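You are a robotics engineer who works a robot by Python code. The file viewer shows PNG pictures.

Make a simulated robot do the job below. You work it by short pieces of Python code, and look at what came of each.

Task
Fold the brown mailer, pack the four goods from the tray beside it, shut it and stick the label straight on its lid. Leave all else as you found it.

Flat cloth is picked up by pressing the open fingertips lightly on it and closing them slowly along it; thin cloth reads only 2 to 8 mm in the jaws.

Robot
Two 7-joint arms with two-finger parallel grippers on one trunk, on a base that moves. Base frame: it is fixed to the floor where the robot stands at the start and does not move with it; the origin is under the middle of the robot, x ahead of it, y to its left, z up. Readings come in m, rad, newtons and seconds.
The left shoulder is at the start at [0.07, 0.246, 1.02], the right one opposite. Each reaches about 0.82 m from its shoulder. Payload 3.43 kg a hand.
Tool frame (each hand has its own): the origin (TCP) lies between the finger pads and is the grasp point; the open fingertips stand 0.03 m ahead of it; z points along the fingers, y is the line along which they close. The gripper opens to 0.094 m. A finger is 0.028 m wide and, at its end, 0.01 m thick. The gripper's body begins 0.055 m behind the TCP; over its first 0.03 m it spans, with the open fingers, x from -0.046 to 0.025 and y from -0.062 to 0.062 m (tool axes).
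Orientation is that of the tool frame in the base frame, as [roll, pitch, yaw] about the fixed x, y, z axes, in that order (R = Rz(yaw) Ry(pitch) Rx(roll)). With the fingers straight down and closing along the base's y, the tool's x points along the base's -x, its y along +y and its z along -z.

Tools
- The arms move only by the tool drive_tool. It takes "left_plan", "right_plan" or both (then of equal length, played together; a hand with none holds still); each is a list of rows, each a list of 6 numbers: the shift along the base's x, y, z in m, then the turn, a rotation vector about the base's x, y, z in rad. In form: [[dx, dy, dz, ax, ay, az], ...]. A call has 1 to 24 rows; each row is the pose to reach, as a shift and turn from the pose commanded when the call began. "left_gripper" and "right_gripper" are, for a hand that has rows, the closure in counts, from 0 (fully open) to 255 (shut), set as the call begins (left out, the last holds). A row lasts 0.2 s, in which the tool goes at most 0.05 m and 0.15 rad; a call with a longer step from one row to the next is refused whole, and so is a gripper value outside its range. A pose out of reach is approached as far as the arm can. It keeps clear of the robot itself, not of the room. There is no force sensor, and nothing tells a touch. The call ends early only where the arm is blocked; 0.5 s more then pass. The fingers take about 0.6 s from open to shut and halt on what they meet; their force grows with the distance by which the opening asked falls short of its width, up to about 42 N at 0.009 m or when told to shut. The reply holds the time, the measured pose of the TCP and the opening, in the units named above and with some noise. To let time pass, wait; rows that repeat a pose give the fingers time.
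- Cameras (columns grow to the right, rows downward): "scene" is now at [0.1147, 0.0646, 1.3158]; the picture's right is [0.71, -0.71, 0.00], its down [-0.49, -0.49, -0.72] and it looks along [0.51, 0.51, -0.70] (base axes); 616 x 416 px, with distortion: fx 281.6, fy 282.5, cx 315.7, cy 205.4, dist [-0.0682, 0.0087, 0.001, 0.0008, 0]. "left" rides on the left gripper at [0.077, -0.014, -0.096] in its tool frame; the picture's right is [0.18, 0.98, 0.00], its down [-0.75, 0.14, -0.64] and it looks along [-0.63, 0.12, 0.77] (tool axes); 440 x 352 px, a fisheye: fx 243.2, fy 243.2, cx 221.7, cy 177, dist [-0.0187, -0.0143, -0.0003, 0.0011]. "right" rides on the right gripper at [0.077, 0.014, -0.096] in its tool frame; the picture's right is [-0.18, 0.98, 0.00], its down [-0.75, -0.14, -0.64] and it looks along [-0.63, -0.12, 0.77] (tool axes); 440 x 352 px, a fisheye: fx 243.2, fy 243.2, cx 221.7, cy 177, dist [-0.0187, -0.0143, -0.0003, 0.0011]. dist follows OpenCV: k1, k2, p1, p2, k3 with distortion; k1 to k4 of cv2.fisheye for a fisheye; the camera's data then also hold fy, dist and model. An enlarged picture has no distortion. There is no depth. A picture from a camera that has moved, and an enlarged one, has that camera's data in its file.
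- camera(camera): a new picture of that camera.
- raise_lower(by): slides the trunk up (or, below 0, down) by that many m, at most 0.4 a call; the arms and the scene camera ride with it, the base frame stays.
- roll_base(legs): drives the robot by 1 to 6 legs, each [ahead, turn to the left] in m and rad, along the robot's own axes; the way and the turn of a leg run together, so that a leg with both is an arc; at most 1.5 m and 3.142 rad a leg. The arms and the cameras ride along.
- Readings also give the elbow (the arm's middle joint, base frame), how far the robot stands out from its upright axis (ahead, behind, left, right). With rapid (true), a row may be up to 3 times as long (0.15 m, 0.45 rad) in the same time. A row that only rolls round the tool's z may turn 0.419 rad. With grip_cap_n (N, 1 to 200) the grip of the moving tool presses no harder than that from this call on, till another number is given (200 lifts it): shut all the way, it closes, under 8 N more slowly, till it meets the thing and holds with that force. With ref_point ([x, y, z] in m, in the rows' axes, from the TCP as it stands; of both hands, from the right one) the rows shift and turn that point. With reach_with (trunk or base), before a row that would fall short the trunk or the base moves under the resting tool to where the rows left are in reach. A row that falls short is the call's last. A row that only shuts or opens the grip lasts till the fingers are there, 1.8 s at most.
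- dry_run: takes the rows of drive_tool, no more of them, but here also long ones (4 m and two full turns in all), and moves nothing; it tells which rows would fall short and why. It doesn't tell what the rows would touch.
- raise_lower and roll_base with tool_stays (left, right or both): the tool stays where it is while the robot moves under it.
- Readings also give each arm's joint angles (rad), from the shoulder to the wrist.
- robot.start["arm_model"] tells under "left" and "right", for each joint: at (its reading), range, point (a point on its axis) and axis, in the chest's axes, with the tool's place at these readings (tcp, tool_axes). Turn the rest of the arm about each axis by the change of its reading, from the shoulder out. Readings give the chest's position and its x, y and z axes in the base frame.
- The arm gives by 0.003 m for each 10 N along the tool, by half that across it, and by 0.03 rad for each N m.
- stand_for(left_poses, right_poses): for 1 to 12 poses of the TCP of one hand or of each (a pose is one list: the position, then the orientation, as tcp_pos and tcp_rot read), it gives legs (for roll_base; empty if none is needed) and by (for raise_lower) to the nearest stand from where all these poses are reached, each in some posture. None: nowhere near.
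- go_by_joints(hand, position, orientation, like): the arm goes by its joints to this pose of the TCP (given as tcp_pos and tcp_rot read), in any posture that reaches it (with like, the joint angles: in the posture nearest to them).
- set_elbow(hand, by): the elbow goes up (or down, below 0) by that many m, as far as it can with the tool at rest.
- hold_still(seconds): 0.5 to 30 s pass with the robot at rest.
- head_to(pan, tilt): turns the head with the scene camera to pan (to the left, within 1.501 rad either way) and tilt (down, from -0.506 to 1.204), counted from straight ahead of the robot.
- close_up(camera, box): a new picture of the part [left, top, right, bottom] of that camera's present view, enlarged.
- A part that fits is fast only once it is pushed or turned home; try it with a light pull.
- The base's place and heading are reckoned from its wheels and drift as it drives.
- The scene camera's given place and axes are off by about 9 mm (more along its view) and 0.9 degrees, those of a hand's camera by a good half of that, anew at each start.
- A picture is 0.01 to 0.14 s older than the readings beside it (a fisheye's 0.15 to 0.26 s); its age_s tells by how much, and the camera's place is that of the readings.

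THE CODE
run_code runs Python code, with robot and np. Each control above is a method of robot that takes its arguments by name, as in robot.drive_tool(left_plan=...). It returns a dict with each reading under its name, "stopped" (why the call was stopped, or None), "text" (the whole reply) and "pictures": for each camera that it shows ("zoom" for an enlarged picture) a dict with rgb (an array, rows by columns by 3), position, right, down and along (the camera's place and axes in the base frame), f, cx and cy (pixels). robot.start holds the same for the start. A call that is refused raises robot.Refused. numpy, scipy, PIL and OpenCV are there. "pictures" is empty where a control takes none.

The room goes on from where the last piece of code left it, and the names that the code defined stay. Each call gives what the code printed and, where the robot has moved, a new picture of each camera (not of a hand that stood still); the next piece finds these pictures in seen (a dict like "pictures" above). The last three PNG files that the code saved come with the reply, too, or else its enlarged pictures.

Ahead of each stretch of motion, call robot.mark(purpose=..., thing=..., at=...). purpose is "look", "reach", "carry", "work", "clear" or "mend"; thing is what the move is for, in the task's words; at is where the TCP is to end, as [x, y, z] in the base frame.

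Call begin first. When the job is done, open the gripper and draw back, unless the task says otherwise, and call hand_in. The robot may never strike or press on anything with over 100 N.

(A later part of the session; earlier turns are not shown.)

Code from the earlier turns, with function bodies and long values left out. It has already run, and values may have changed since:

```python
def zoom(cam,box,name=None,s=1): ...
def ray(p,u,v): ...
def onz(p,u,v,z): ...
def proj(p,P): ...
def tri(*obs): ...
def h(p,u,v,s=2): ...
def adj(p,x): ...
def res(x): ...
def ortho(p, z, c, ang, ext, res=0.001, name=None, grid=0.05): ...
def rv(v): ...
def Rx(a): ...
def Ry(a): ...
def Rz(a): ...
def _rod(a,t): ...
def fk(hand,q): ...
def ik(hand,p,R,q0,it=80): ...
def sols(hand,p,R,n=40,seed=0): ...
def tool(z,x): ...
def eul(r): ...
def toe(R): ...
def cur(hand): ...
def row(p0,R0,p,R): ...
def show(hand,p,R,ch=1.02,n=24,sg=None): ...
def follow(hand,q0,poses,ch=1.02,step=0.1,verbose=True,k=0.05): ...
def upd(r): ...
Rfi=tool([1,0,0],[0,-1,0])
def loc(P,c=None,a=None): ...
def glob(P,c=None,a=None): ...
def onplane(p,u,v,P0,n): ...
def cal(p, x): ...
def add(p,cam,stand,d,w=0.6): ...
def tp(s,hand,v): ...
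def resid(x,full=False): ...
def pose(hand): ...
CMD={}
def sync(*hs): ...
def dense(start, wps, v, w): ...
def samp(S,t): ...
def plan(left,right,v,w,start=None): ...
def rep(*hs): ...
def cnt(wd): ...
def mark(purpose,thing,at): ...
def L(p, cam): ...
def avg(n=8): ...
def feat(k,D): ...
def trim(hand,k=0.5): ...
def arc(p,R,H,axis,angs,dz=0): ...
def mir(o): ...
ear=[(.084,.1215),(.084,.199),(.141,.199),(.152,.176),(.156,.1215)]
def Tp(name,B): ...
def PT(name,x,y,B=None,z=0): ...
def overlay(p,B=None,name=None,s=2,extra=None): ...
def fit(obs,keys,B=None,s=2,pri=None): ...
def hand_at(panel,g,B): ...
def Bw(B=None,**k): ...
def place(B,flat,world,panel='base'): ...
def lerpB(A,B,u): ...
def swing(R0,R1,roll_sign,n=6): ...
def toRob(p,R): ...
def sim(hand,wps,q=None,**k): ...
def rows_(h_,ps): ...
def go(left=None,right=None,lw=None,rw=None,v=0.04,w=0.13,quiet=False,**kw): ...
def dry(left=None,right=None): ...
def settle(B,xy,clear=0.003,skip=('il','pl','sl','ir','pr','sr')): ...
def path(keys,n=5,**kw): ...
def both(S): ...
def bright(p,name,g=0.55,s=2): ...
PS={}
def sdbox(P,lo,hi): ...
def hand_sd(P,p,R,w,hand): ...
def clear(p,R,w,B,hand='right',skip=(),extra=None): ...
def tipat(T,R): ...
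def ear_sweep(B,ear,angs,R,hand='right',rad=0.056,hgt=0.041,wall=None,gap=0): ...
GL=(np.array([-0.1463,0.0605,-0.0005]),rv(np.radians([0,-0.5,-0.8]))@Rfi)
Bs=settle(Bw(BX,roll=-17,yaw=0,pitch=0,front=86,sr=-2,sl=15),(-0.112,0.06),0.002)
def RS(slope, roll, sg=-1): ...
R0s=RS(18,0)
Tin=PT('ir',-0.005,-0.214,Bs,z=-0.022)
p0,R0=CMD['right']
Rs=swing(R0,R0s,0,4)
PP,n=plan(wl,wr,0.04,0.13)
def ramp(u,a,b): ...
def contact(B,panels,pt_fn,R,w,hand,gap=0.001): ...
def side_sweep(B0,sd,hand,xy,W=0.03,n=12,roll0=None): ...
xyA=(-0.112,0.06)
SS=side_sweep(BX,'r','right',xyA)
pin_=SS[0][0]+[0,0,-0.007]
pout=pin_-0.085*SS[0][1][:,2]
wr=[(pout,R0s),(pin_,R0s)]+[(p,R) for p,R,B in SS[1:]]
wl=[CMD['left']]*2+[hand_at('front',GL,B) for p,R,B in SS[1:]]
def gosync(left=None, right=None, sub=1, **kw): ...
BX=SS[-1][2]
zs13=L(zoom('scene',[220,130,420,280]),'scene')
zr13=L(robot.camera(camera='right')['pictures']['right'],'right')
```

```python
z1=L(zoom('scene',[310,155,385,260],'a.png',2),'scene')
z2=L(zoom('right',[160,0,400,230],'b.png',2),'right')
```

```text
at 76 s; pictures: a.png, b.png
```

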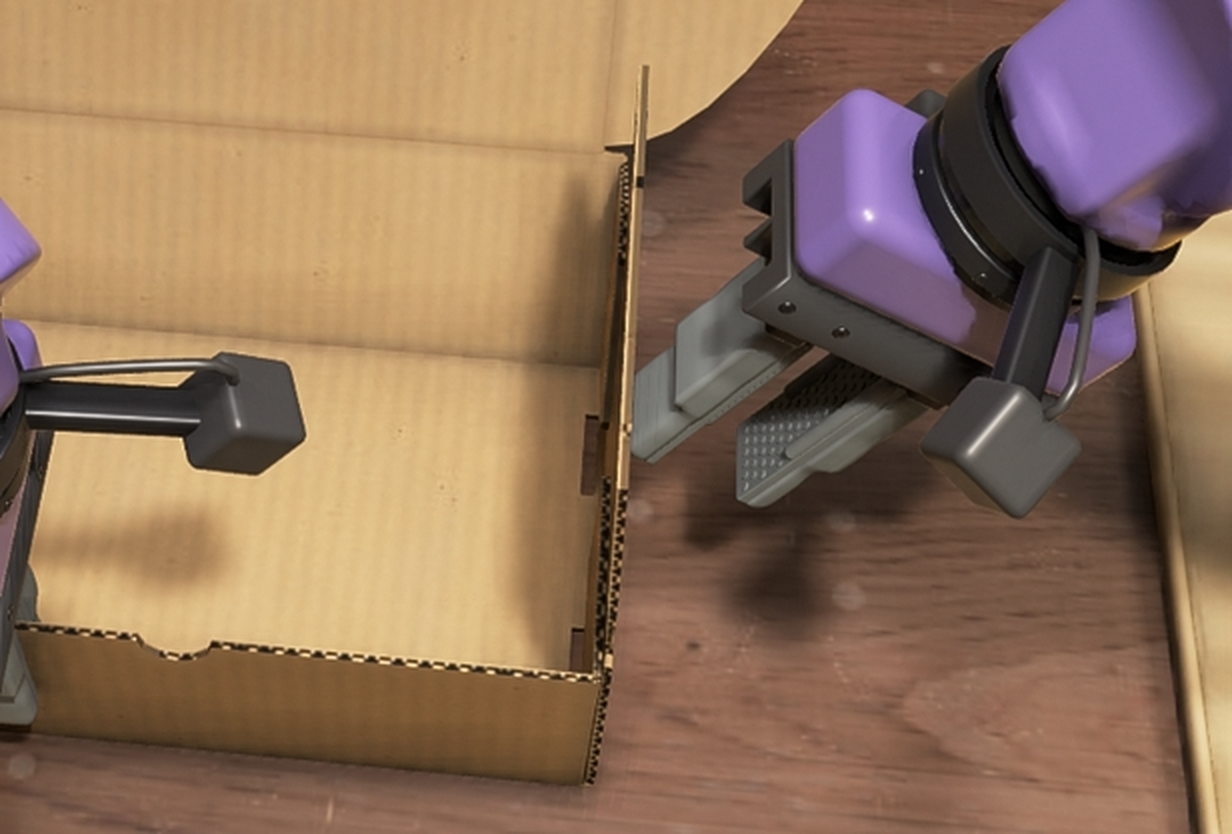

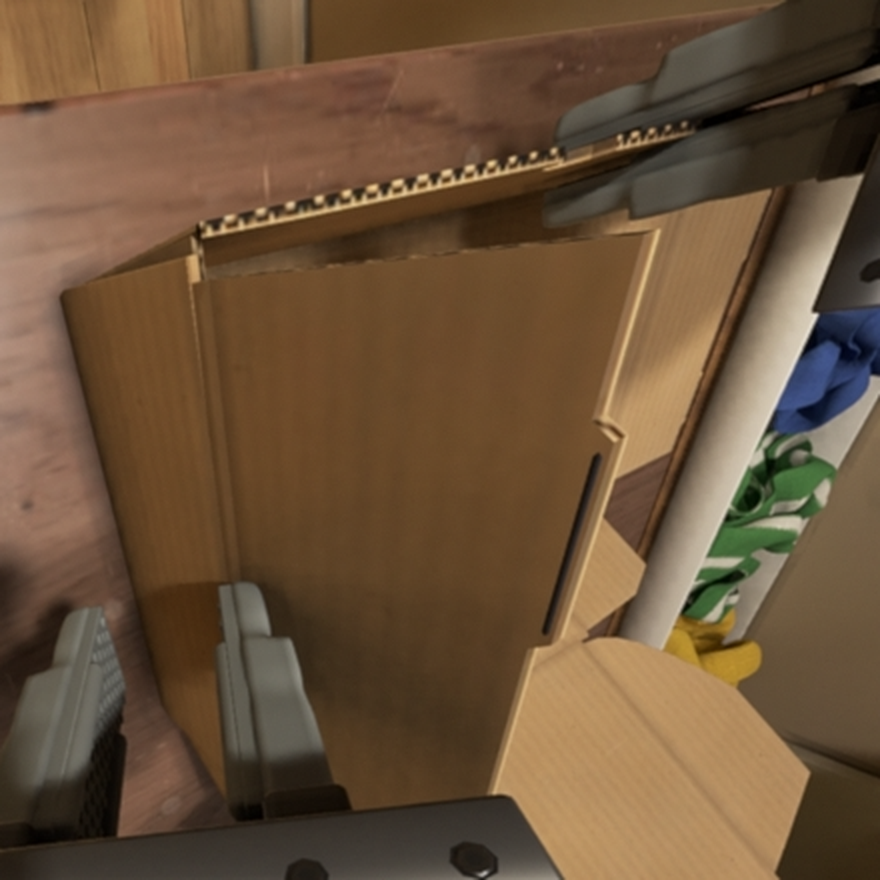

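```python
obs=[(z1,'front',-.158,-.1225,598,677),(z1,'base',-.082,-.125,590,783),(z1,'lid',.159,-.1125,606,146),(z1,'base',.06,-.119,592,416),(z1,'base',.026,-.119,589,494),(z1,'base',-.026,-.119,579,630),(z1,'front',-.158,.0102,137,636),(z1,'front',-.158,-.0102,211,645),(z1,'ir',.075,-.2854,646,66),
(z2,'sr',-.0825,-.203,187,257),(z2,'base',-.0825,-.125,63,292),(z2,'ir',-.075,-.2854,655,231),(z2,'front',-.158,-.1225,200,225)]
Bf=fit(obs,['x','y','z','yaw','front','back','sr','ir'],Bw(BX,pr=2,ebr=90,efr=90))
print({k:round(float(v),4) for k,v in BX.items()})
p,R=pose('right');print('lead tip',p+R@[0,0.02,0.03],'crease',PT('base',0,-0.125,Bf),'hinge',PT('sr',0,-0.203,Bf))
```

```text
{'x': -0.0291, 'y': 0.0002, 'z': 0.7619, 'yaw': -1.1, 'front': 85.7, 'back': 47.9, 'sr': 89.6, 'ir': 1.3} res [1.4 1.9 2.6 1.1 0.4 1.7 1.3 2.3 0.8 1.5 2.2 1.1 3.6]
{'x': -0.031, 'y': 0.0, 'z': 0.7614, 'yaw': 0.0, 'pitch': 0.0, 'roll': -0.0, 'front': 87.0, 'back': 60.9026, 'lid': -1.1967, 'tuck': 0.0, 'ebl': 0.0, 'efl': 0.0, 'dl': 0.0, 'sl': 15.0, 'pl': 0.0, 'il': 0.0, 'ebr': 68.0, 'efr': 68.0, 'dr': 6.1677, 'sr': 87.0, 'pr': 10.0, 'ir': 10.0}
lead tip [-0.0347 -0.1323  0.8513] crease [-0.0314 -0.1248  0.7619] hinge [-0.0314 -0.1253  0.8399]
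at 76 s; pictures: none, as the robot has not moved
```

```python
BX=Bw(BX,x=-0.030,y=0.0,yaw=-0.6,ebr=90,efr=90,sr=90)
def straddle(B,sd,uT,zT,gam,w,fx=-0.006):
    # trailing fingertip's inner edge at uT inward of the side crease and zT above the floor
    sg=-1 if sd=='r' else 1;Rb=Rz(B['yaw']);R=Rb@RS(90-gam,90,sg)
    T=np.array([B['x'],B['y'],0.762])+Rb@[fx,sg*(0.125-uT),zT]
    return T-R@[0,sg*w/2,0.03],R
W=0.05
p,R=CMD['right'];T0=p+R@[0,-W/2,0.03];print('T now',T0[1]+0.125,T0[2]-0.762)
wr=[straddle(BX,'r',*a,W) for a in [(-0.046,0.066,30),(-0.03,0.069,30),(-0.016,0.067,30),(-0.004,0.064,29),(-0.003,0.061,20),(-0.003,0.057,10),(-0.003,0.052,0)]]
for p,R in wr: print(p,p+R@[0,W/2,0.03])
w2=[straddle(BX,'r',-0.003,0.033,0,W)]
if dry(right=wr+w2):
    mark('work','right inner flap of the mailer',wr[-1][0])
    gosync(right=wr,sub=2,rw=W);rep('left')
    B_=Bw(BX,pr=60,ir=60,back=80)
    zs14=L(zoom('scene',[220,130,420,280]),'scene');overlay(zs14,B_,'a.png');
    zr14=L(robot.camera(camera='right')['pictures']['right'],'right');overlay(zr14,B_,'c.png');
```

```text
T now -0.043077392552301474 0.06480556703652396
[-0.0377 -0.1643  0.8665] [-0.0373 -0.1276  0.853 ]
[-0.0376 -0.1483  0.8695] [-0.0372 -0.1116  0.856 ]
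[-0.0374 -0.1343  0.8675] [-0.037  -0.0976  0.854 ]
[-0.0373 -0.1216  0.8644] [-0.0369 -0.0852  0.8502]
[-0.0372 -0.1147  0.8597] [-0.0368 -0.0809  0.8401]
[-0.0371 -0.1085  0.8529] [-0.0368 -0.0787  0.8277]
[-0.0371 -0.1029  0.844 ] [-0.0368 -0.0779  0.814 ]
every row is in reach
right p [-0.0367 -0.1045  0.8683] err mm [ 0.4 -1.6 24.3] deg [ 1.6 -0.6  0.2] w 0.0482 q [ 1.68  0.16  1.18  1.32  1.37  1.43 -2.46] elb [-0.21 -0.38  1.16]
left p [-0.116   0.0613  0.8268] err mm [-0.1  0.8  0.2] deg [ 0.2 -0.4  0.5] w 0.007 q [ 1.32  0.9   1.48  1.98  0.78  1.59 -0.9 ] elb [-0.29  0.34  1.09]
at 80 s; pictures: scene, right, a.png, c.png
```

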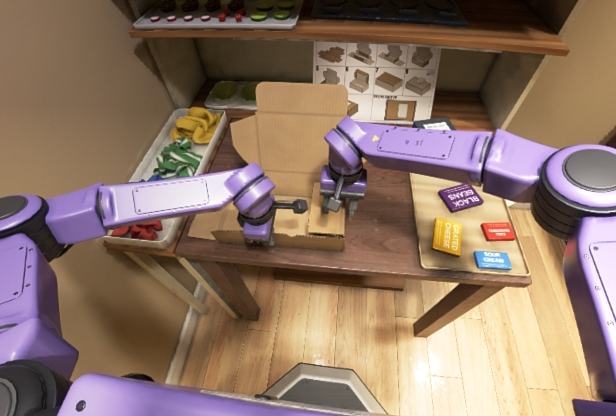

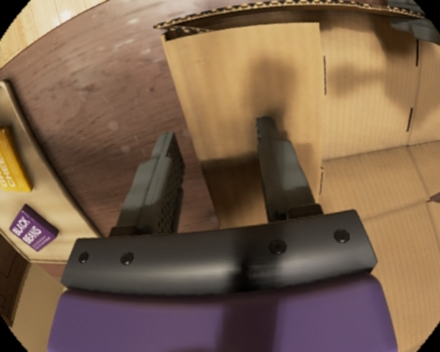

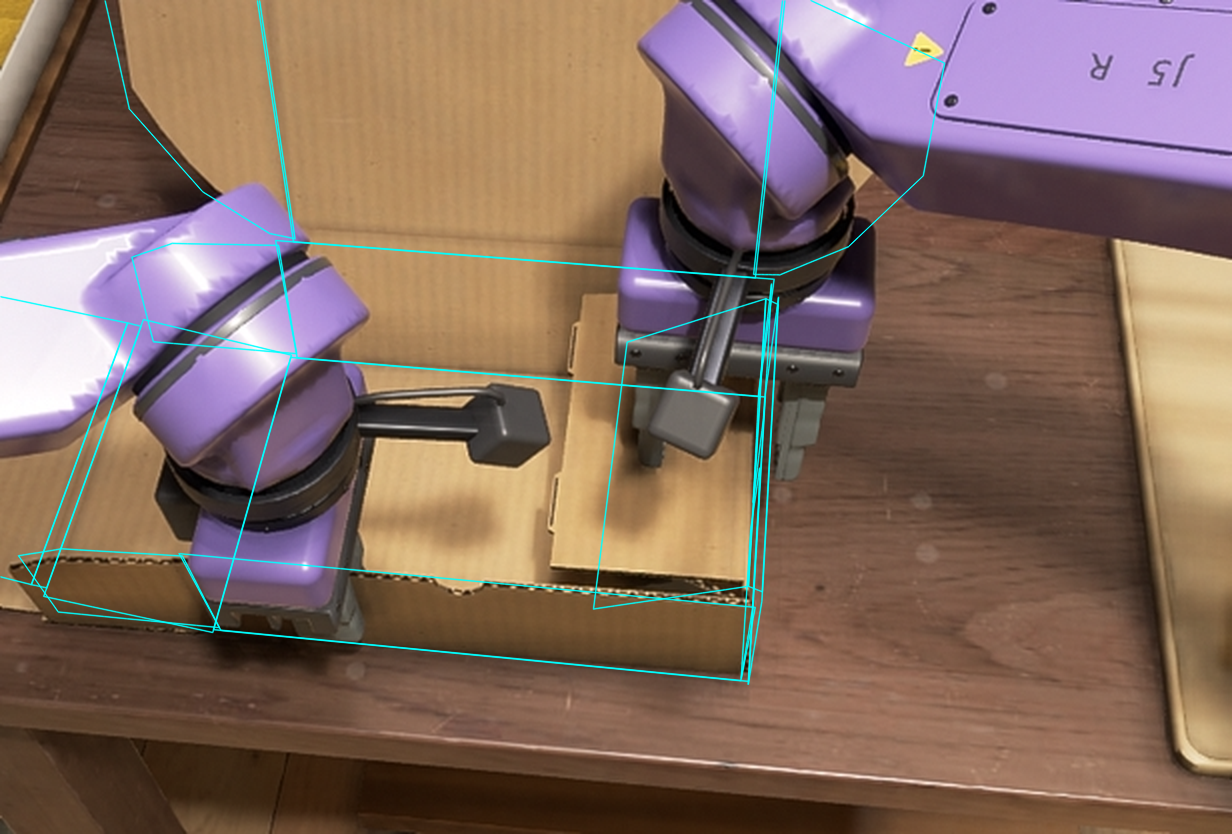

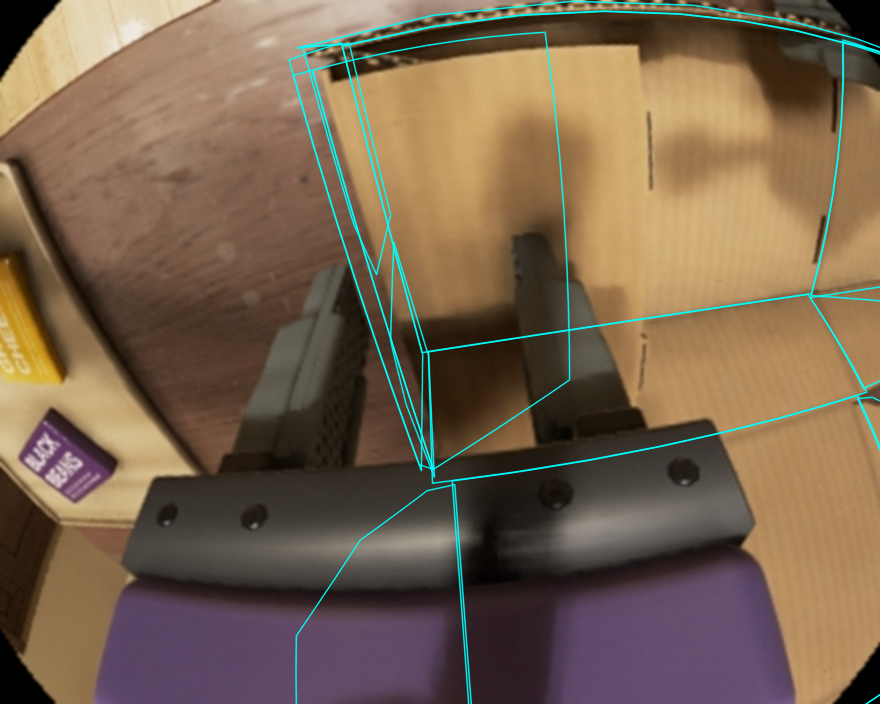

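```python
p,R=CMD['right']
mark('mend','right inner flap of the mailer',p+[0,-0.001,0.023])
r=go(right=[(p+[0,-0.001,0.023],R)]);rep('left')
z1=L(zoom('scene',[270,150,385,260],'a.png',2),'scene')
z2=L(zoom('right',[140,0,260,90],'b.png',2),'right')
z3=L(zoom('right',[180,120,400,260],'c.png',2),'right')
```

```text
right p [-0.0369 -0.1033  0.8706] err mm [0.2 0.6 3.6] deg [ 0.1 -0.2  0.5] w 0.0496 q [ 1.7   0.16  1.17  1.33  1.37  1.45 -2.46] elb [-0.21 -0.38  1.17]
left p [-0.1157  0.0612  0.8268] err mm [0.3 0.7 0.2] deg [ 0.2 -0.   0.4] w 0.007 q [ 1.32  0.9   1.48  1.99  0.78  1.6  -0.9 ] elb [-0.29  0.35  1.09]
at 81 s; pictures: scene, right, a.png, b.png, c.png
```

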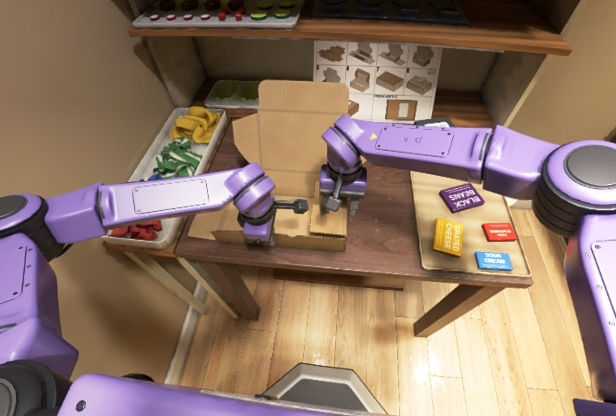

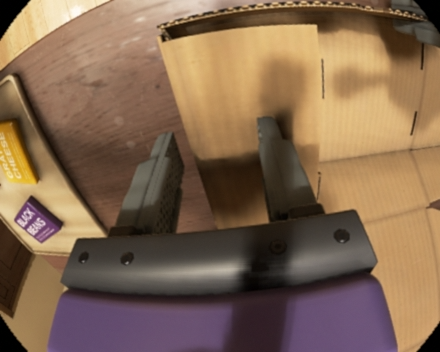

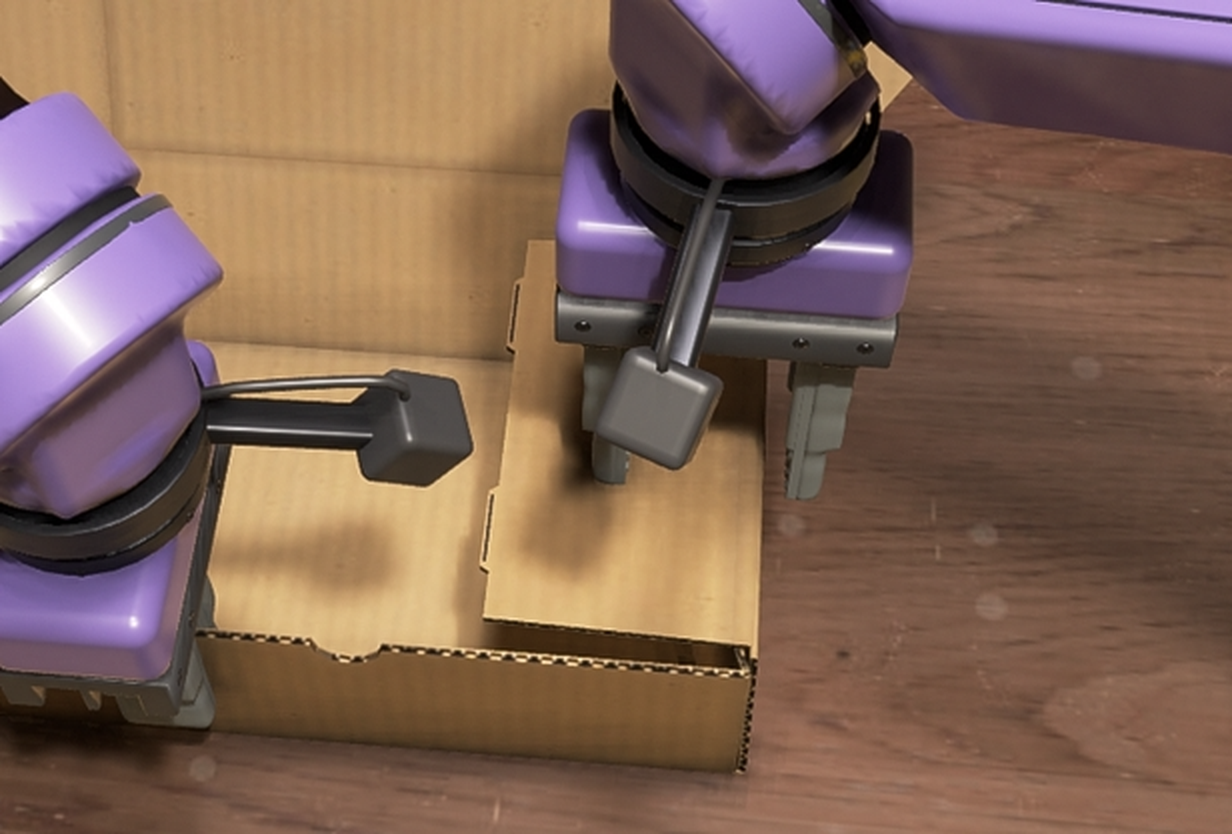

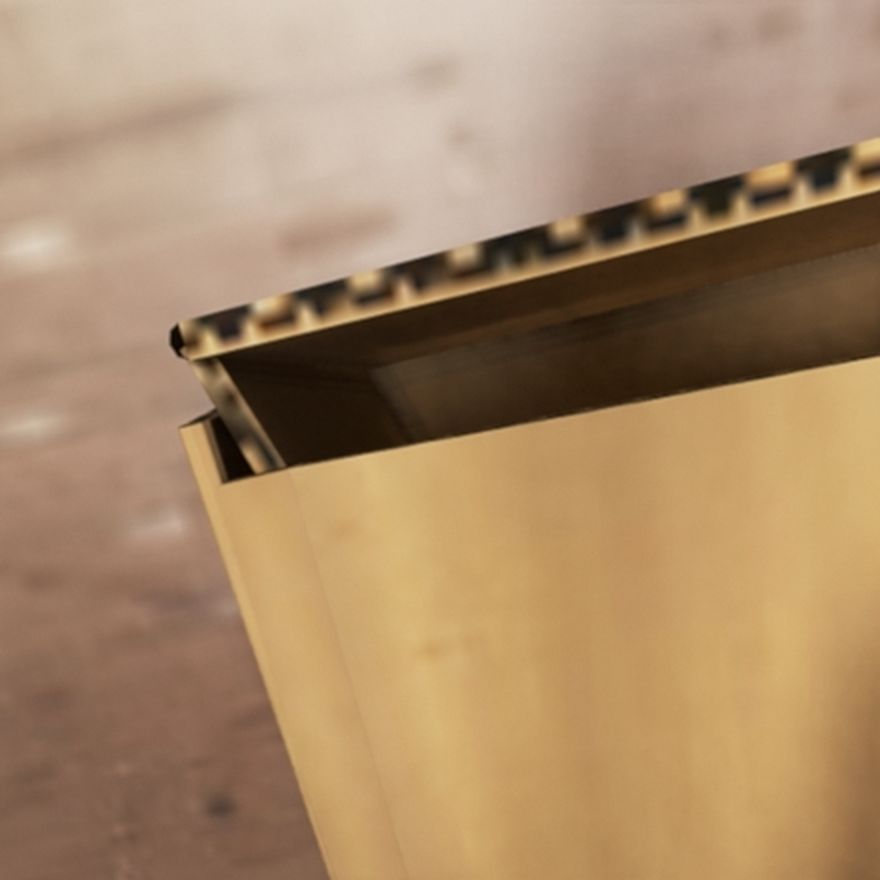

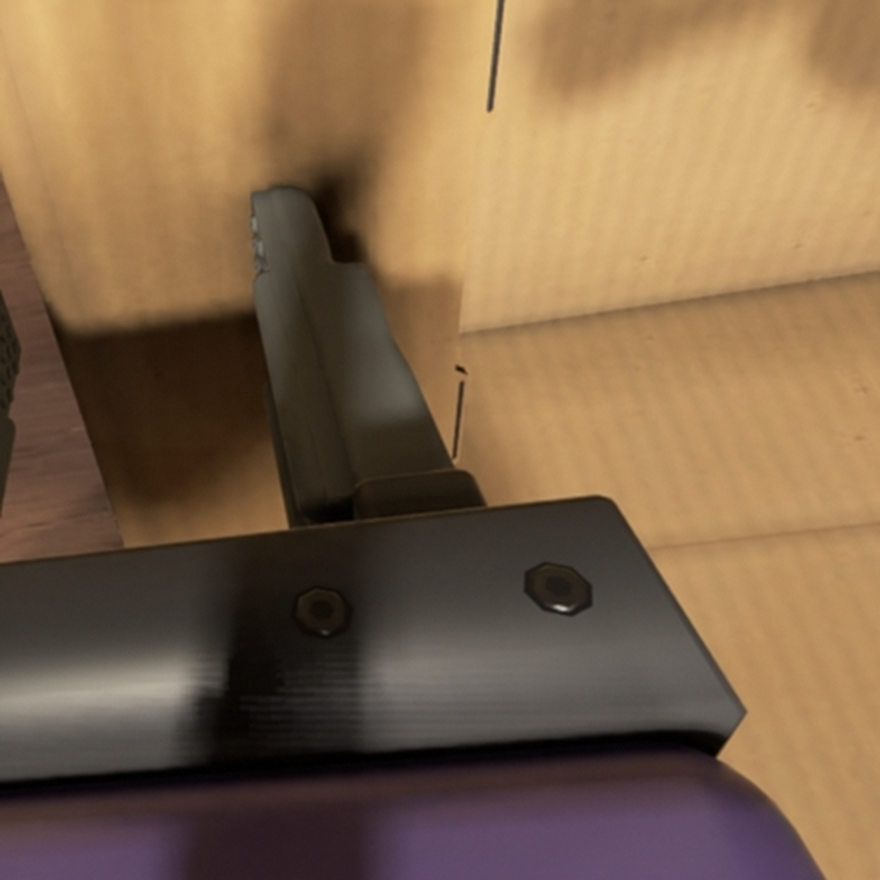

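```python
zs15=L(zoom('scene',[200,70,400,260],'a.png',2),'scene')
zl15=L(robot.camera(camera='left')['pictures']['left'],'left');overlay(zl15,Bw(BX,pr=90,ir=0,back=65),'b.png')
z3=L(zoom('scene',[315,150,375,215],'c.png',2),'scene')
```

```text
at 81 s; pictures: a.png, b.png, c.png
```

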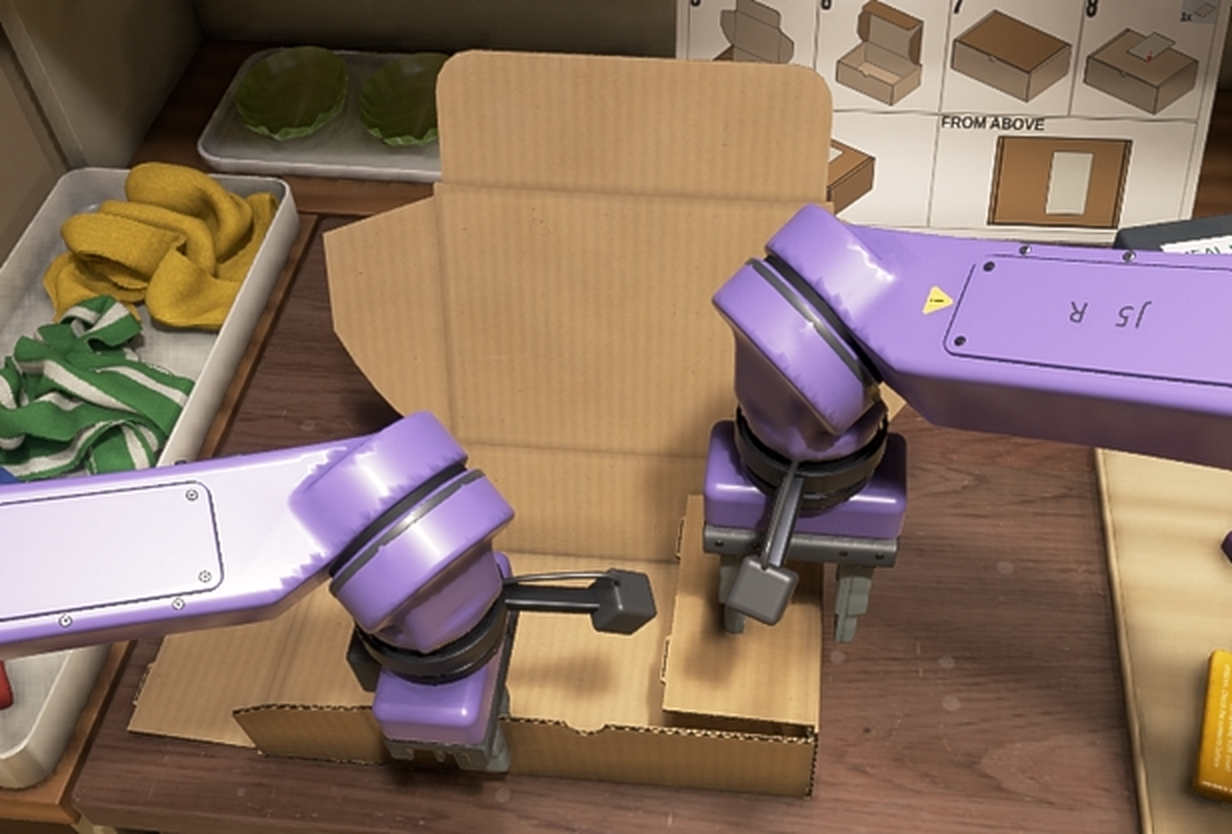

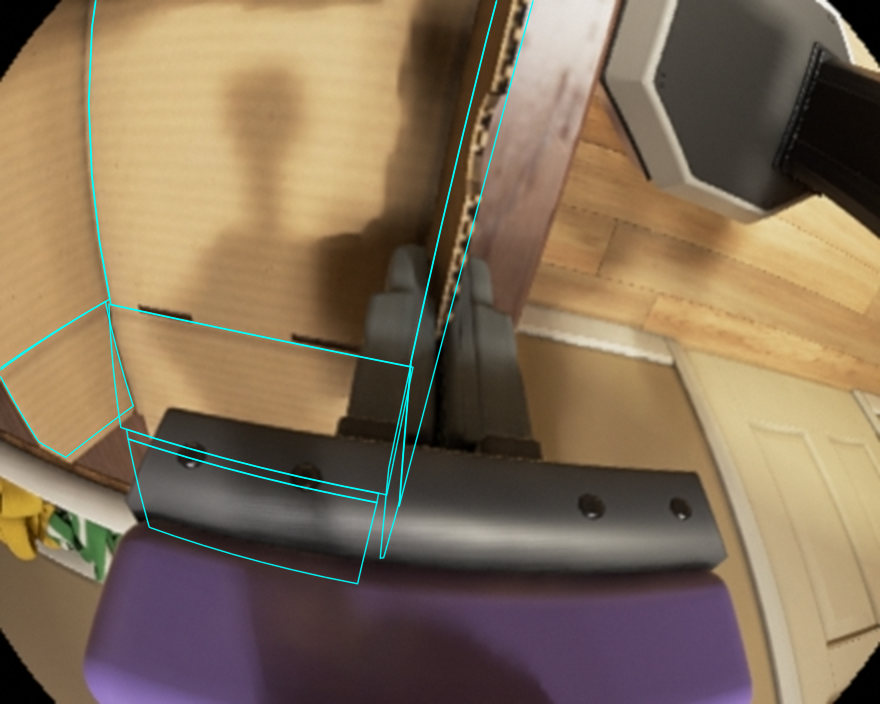

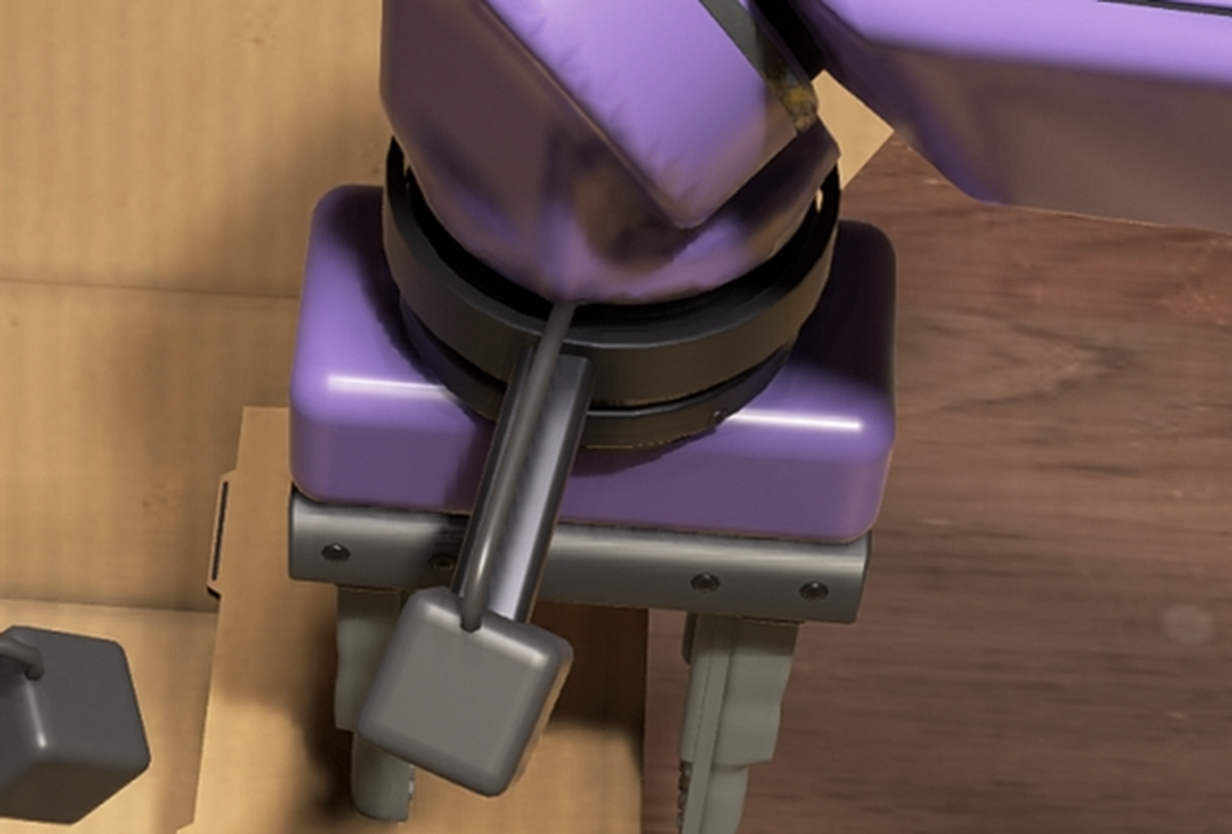

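```python
obs=[(zs15,'lid',.3175,.1135,435,182),(zs15,'dl',.2855,.1827,323,233),(zs15,'dl',.229,.1827,333,328),(zs15,'lid',.3175,-.1135,832,203),(zs15,'front',-.158,-.1225,812,742),(zs15,'base',-.082,-.125,810,795),(zs15,'efl',-.141,.199,233,712),(zs15,'ir',-.075,-.2854,662,712),(zs15,'ir',.075,-.2854,688,495),
(zl15,'ebl',.141,.199,65,457),(zl15,'base',.043,.119,165,313)]
Bf=fit(obs,['x','y','yaw','front','back','lid','pr'],Bw(BX,pr=90,ir=0,back=65,efl=-3))
for e in (90,100,110,120,130,140):
    B=Bw(Bf,ebr=e);o=np.array([Bf['x'],Bf['y'],0.762])
    print(e,[(PT('ebr',a,-b,B)-o).round(3) for a,b in ear[1:]])
```

```text
{'x': -0.026, 'y': 0.0041, 'yaw': 0.5, 'front': 85.0, 'back': 61.5, 'lid': 6.1, 'pr': 91.9} res [1.1 0.7 1.8 0.8 0.9 1.7 1.  1.4 1.1 1.3 0.5]
90 [array([ 0.015, -0.121,  0.039]), array([ 0.042, -0.121,  0.089]), array([ 0.068, -0.121,  0.088]), array([ 0.118, -0.121,  0.065])]
100 [array([ 0.016, -0.108,  0.038]), array([ 0.043, -0.108,  0.089]), array([ 0.069, -0.111,  0.087]), array([ 0.118, -0.121,  0.065])]
110 [array([ 0.019, -0.095,  0.037]), array([ 0.046, -0.095,  0.087]), array([ 0.071, -0.102,  0.086]), array([ 0.118, -0.121,  0.065])]
120 [array([ 0.024, -0.083,  0.034]), array([ 0.051, -0.082,  0.084]), array([ 0.074, -0.094,  0.084]), array([ 0.118, -0.121,  0.065])]
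130 [array([ 0.031, -0.071,  0.03 ]), array([ 0.058, -0.071,  0.08 ]), array([ 0.079, -0.086,  0.082]), array([ 0.118, -0.121,  0.065])]
140 [array([ 0.039, -0.062,  0.026]), array([ 0.066, -0.062,  0.076]), array([ 0.085, -0.079,  0.079]), array([ 0.118, -0.121,  0.065])]
at 81 s; pictures: none, as the robot has not moved
```

```python
BX=Bw(Bf,ebr=135,efr=98)
p,R=CMD['left']
RH=tool([0.6,-0.8,-0.12],[0,0,1])
E=PT('tuck',0.342,0.109,BX);print(E)
nrm=np.array([0.8,0.6,0]);PH=E+0.026*nrm
Rs=swing(R,RH,0,4)
wl=[(p+[0,0.003,0.06],R),(np.array([-0.08,0.11,0.95]),Rs[0]),(np.array([0.02,0.18,0.99]),Rs[2]),(PH-0.075*RH[:,2],RH),(PH,RH)]
PP,n=plan(wl,None,0.02,0.1);print([clear(a,b,0.03 if i<5 else 0.,BX,'left') for i,(a,b) in enumerate(PP['left'])])
sim('left',wl);dry(left=wl)
```

```text
[0.1609 0.1146 0.9992]
[{}, {}, {}, {}, {}, {}, {}, {}, {}, {}, {}, {}, {}, {}, {}, {}, {}, {}, {}, {}, {}, {}, {}, {}, {'f:tuck': 6, 'B:dl': 8}]
   [ 1.47  0.94  1.5   2.06  0.87  1.71 -0.95] [ 0.26  0.46 -0.02] err 0.000 jump 0.04
   [ 1.46  1.25  1.65  2.11  1.12  1.38 -0.92] [ 0.19  0.51 -0.01] err 0.000 jump 0.07
   [ 1.26  1.37  1.75  1.76  2.18  0.7  -1.38] [ 0.15  0.52 -0.02] err 0.000 jump 0.18
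   [ 1.11  0.95  2.    1.12  2.55  0.92 -1.81] [ 0.25  0.47 -0.07] err 0.000 jump 0.13
   [ 1.14  0.7   2.04  0.91  2.43  0.9  -1.77] [ 0.29  0.41 -0.09] err 0.000 jump 0.06
every row is in reach
at 81 s; pictures: scene
```

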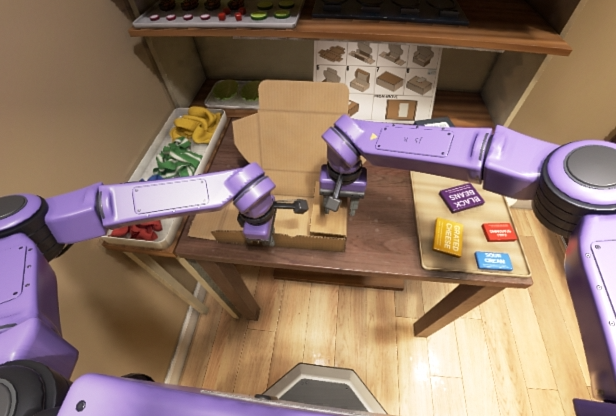

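```python
PH=PH+[0.003,0,0.008]
wl[3]=(PH-0.075*RH[:,2],RH);wl[4]=(PH,RH,0.02)
mark('mend','lid of the mailer',PH)
r=go(left=[(p,R),(p+[0,0.003,0.01],R,0.01),wl[0]],lw=0.04,quiet=True)
r=go(left=wl[1:],lw=0.0);rep('right')
zs16=L(zoom('scene',[180,50,400,270]),'scene');overlay(zs16,BX,'a.png');
zl16=L(robot.camera(camera='left')['pictures']['left'],'left');overlay(zl16,BX,'b.png');
```

```text
left p [0.1846 0.1295 1.009 ] err mm [-0.2 -0.7  1.8] deg [ 0.3 -0.1 -0.2] w 0.0 q [ 1.14  0.69  2.08  0.89  2.36  0.92 -1.74] elb [-0.26  0.3   1.05]
right p [-0.037  -0.1034  0.8713] err mm [0.1 0.5 4.3] deg [ 0.2 -0.2  0.5] w 0.0494 q [ 1.7   0.16  1.17  1.34  1.38  1.46 -2.46] elb [-0.21 -0.38  1.16]
at 87 s; pictures: scene, left, a.png, b.png
```

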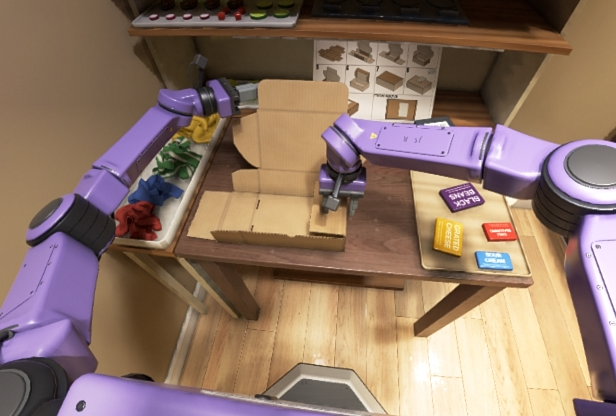

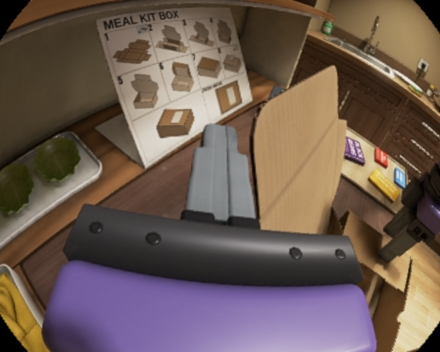

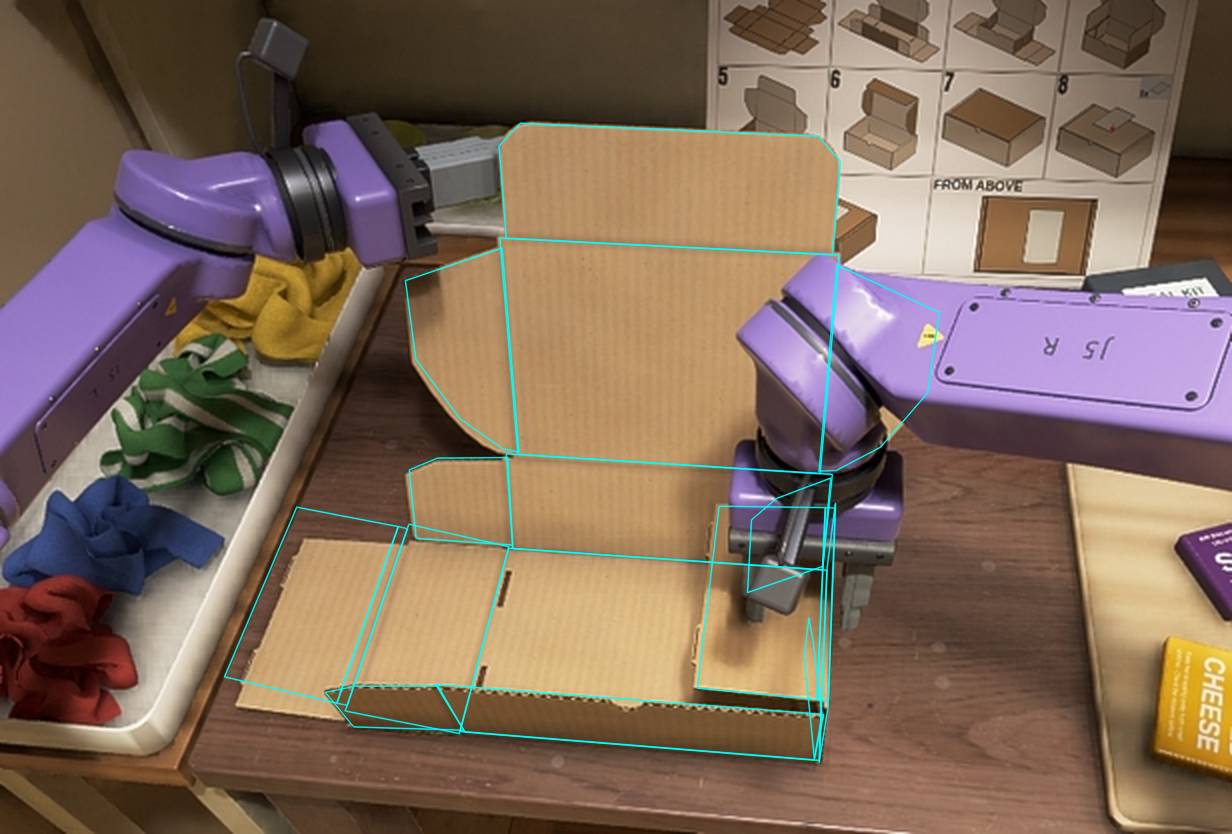

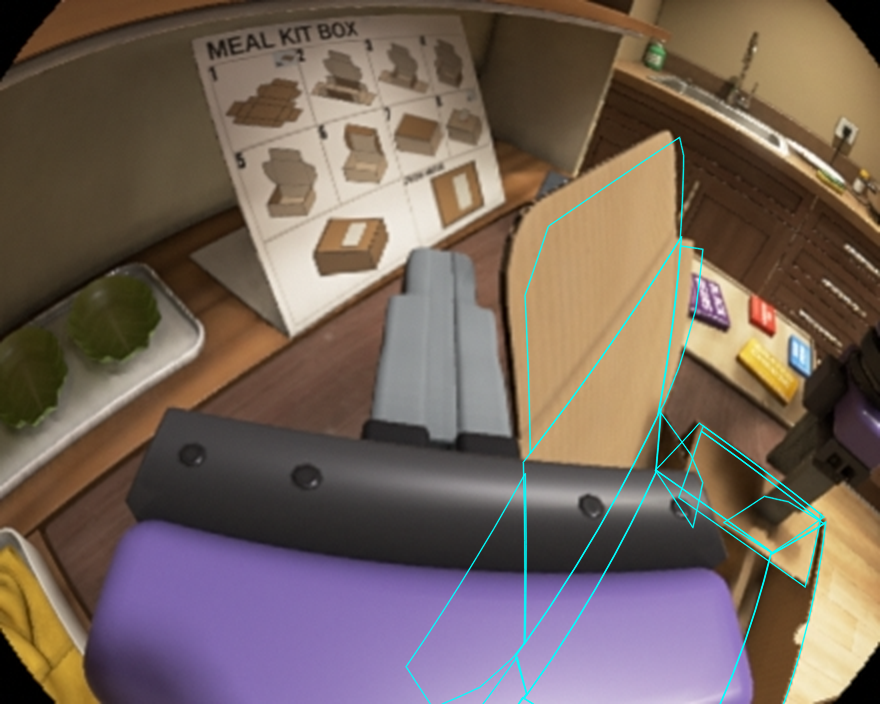

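```python
z=L(zoom('left',[310,185,430,305]),'left');bright(z,'a.png',0.7);overlay(z,BX,'b.png');
```

```text
at 87 s; pictures: a.png, b.png
```

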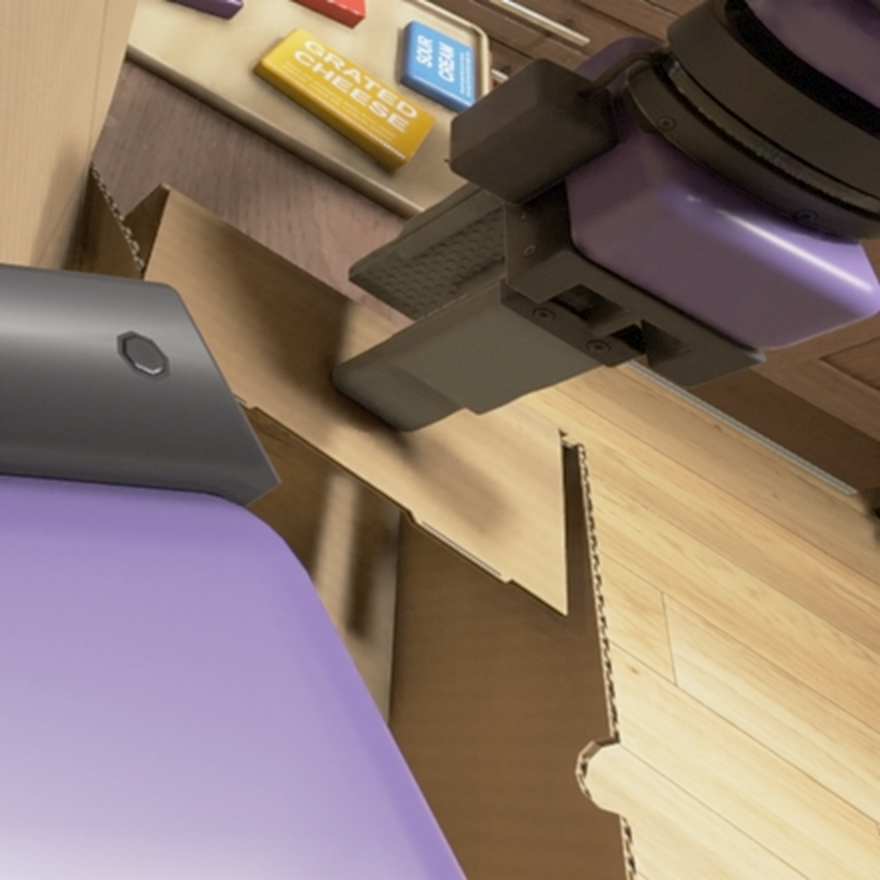

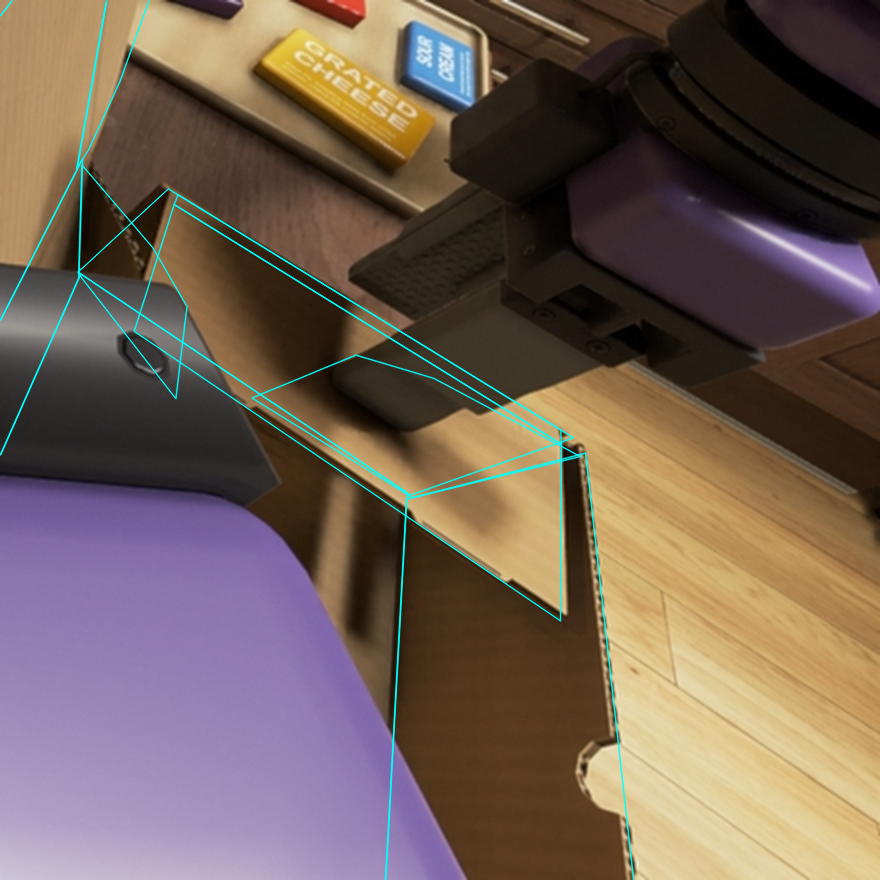

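```python
RH2=tool([0.4,-0.91,-0.1],[0,0,1])
wl=[(np.array([0.14,0.122,1.02]),tool([0.5,-0.86,-0.11],[0,0,1])),(np.array([0.092,0.118,1.025]),RH2)]
pr_,Rr_=CMD['right']
if dry(left=wl):
    mark('mend','lid of the mailer',wl[-1][0])
    r=go(left=wl,right=[(pr_+[0,0,0.0015],Rr_)],v=0.016)
    zs16=L(zoom('scene',[180,50,400,270]),'scene');overlay(zs16,Bw(BX,back=80,lid=10,ebr=90,sl=0),'a.png');
    z=L(zoom('left',[270,150,430,310]),'left');bright(z,'b.png',0.7)
```

```text
every row is in reach
left p [0.0923 0.1189 1.0249] err mm [ 0.3  0.9 -0.1] deg [ 0.3  0.2 -0. ] w 0.0 q [ 1.03  0.93  2.12  1.28  2.4   1.04 -1.76] elb [-0.31  0.36  1.05]
right p [-0.0361 -0.1035  0.871 ] err mm [1.  0.4 2.5] deg [ 0.2 -0.1  0.4] w 0.0498 q [ 1.7   0.15  1.17  1.33  1.37  1.46 -2.46] elb [-0.21 -0.37  1.17]
at 88 s; pictures: scene, left, a.png, b.png
```

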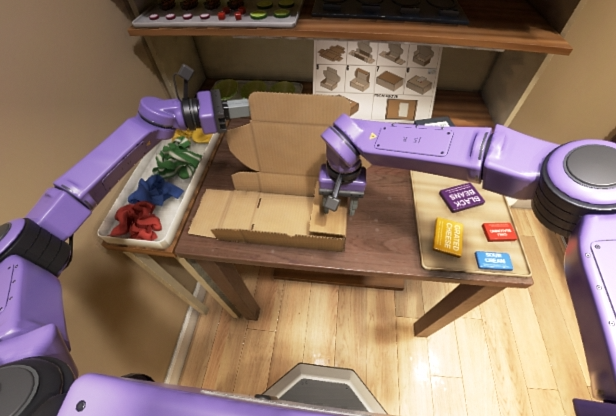

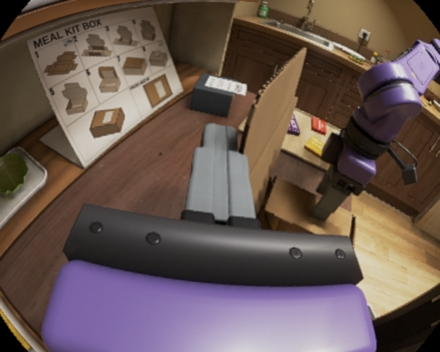

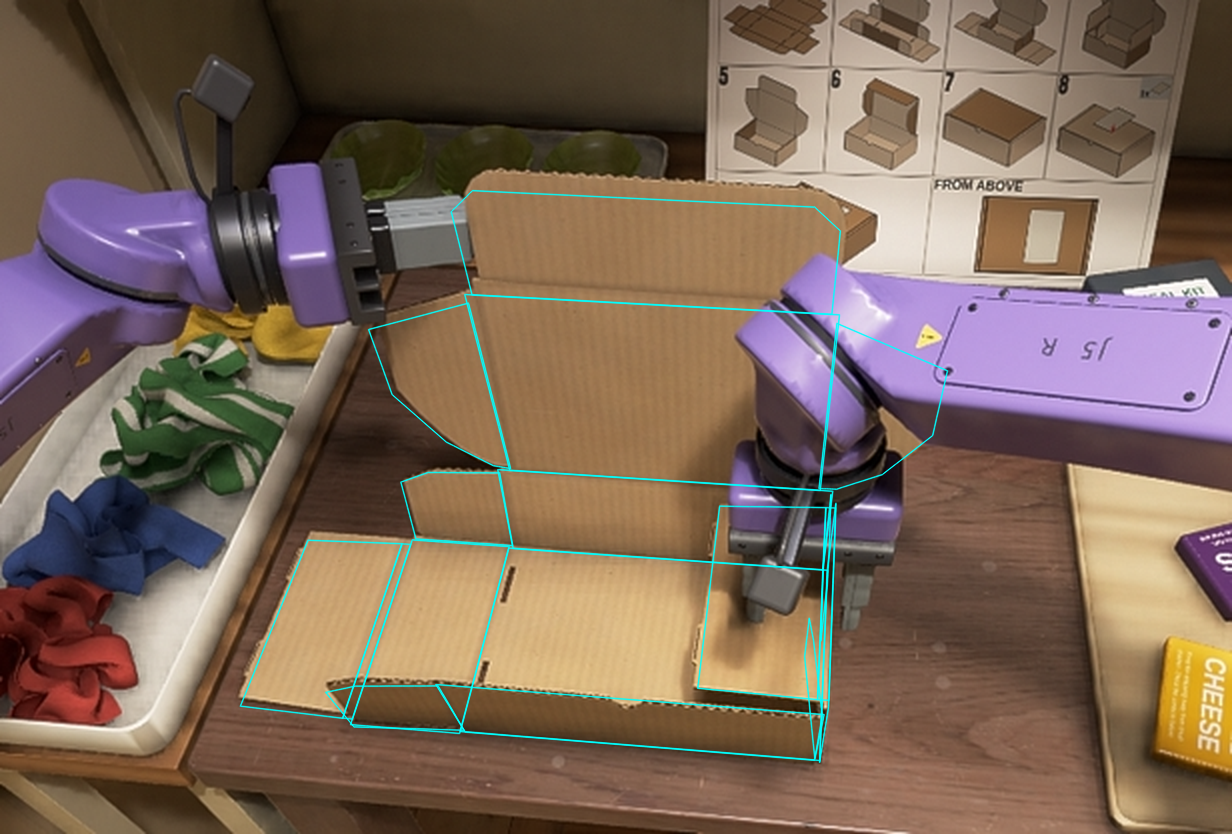

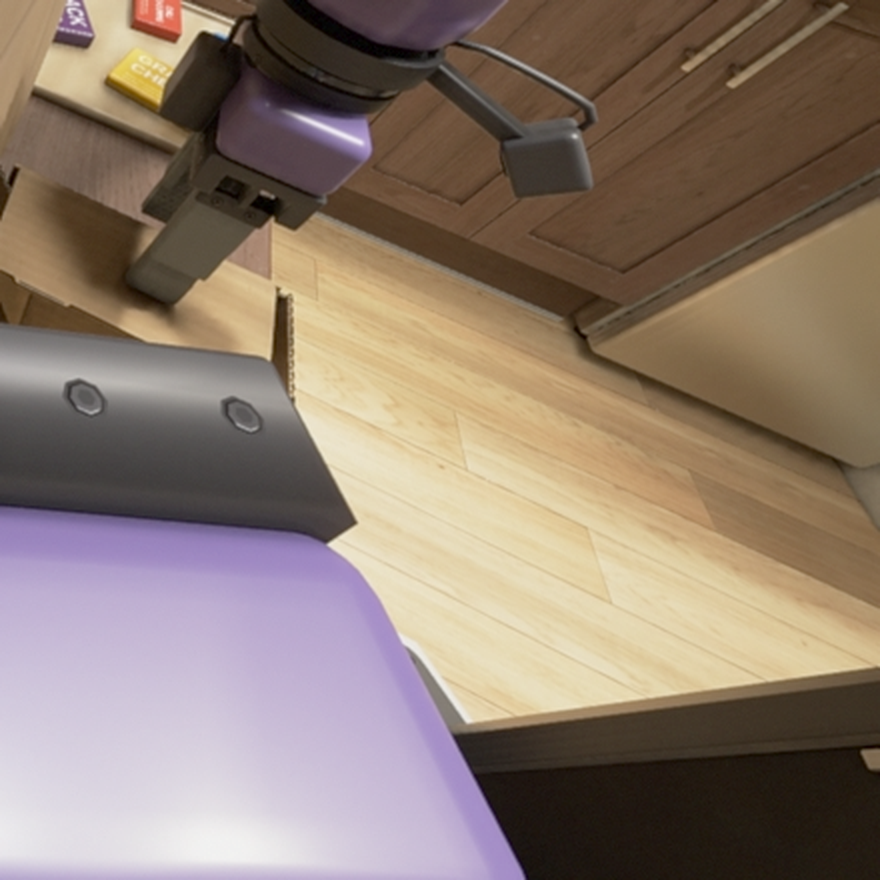

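```python
z=L(zoom('left',[240,160,320,240]),'left');bright(z,'a.png',0.6);overlay(z,Bw(BX,back=78,lid=8,ebr=135),'b.png');
z=L(zoom('right',[230,120,400,240]),'right');bright(z,'c.png',0.7)
```

```text
at 88 s; pictures: a.png, b.png, c.png
```

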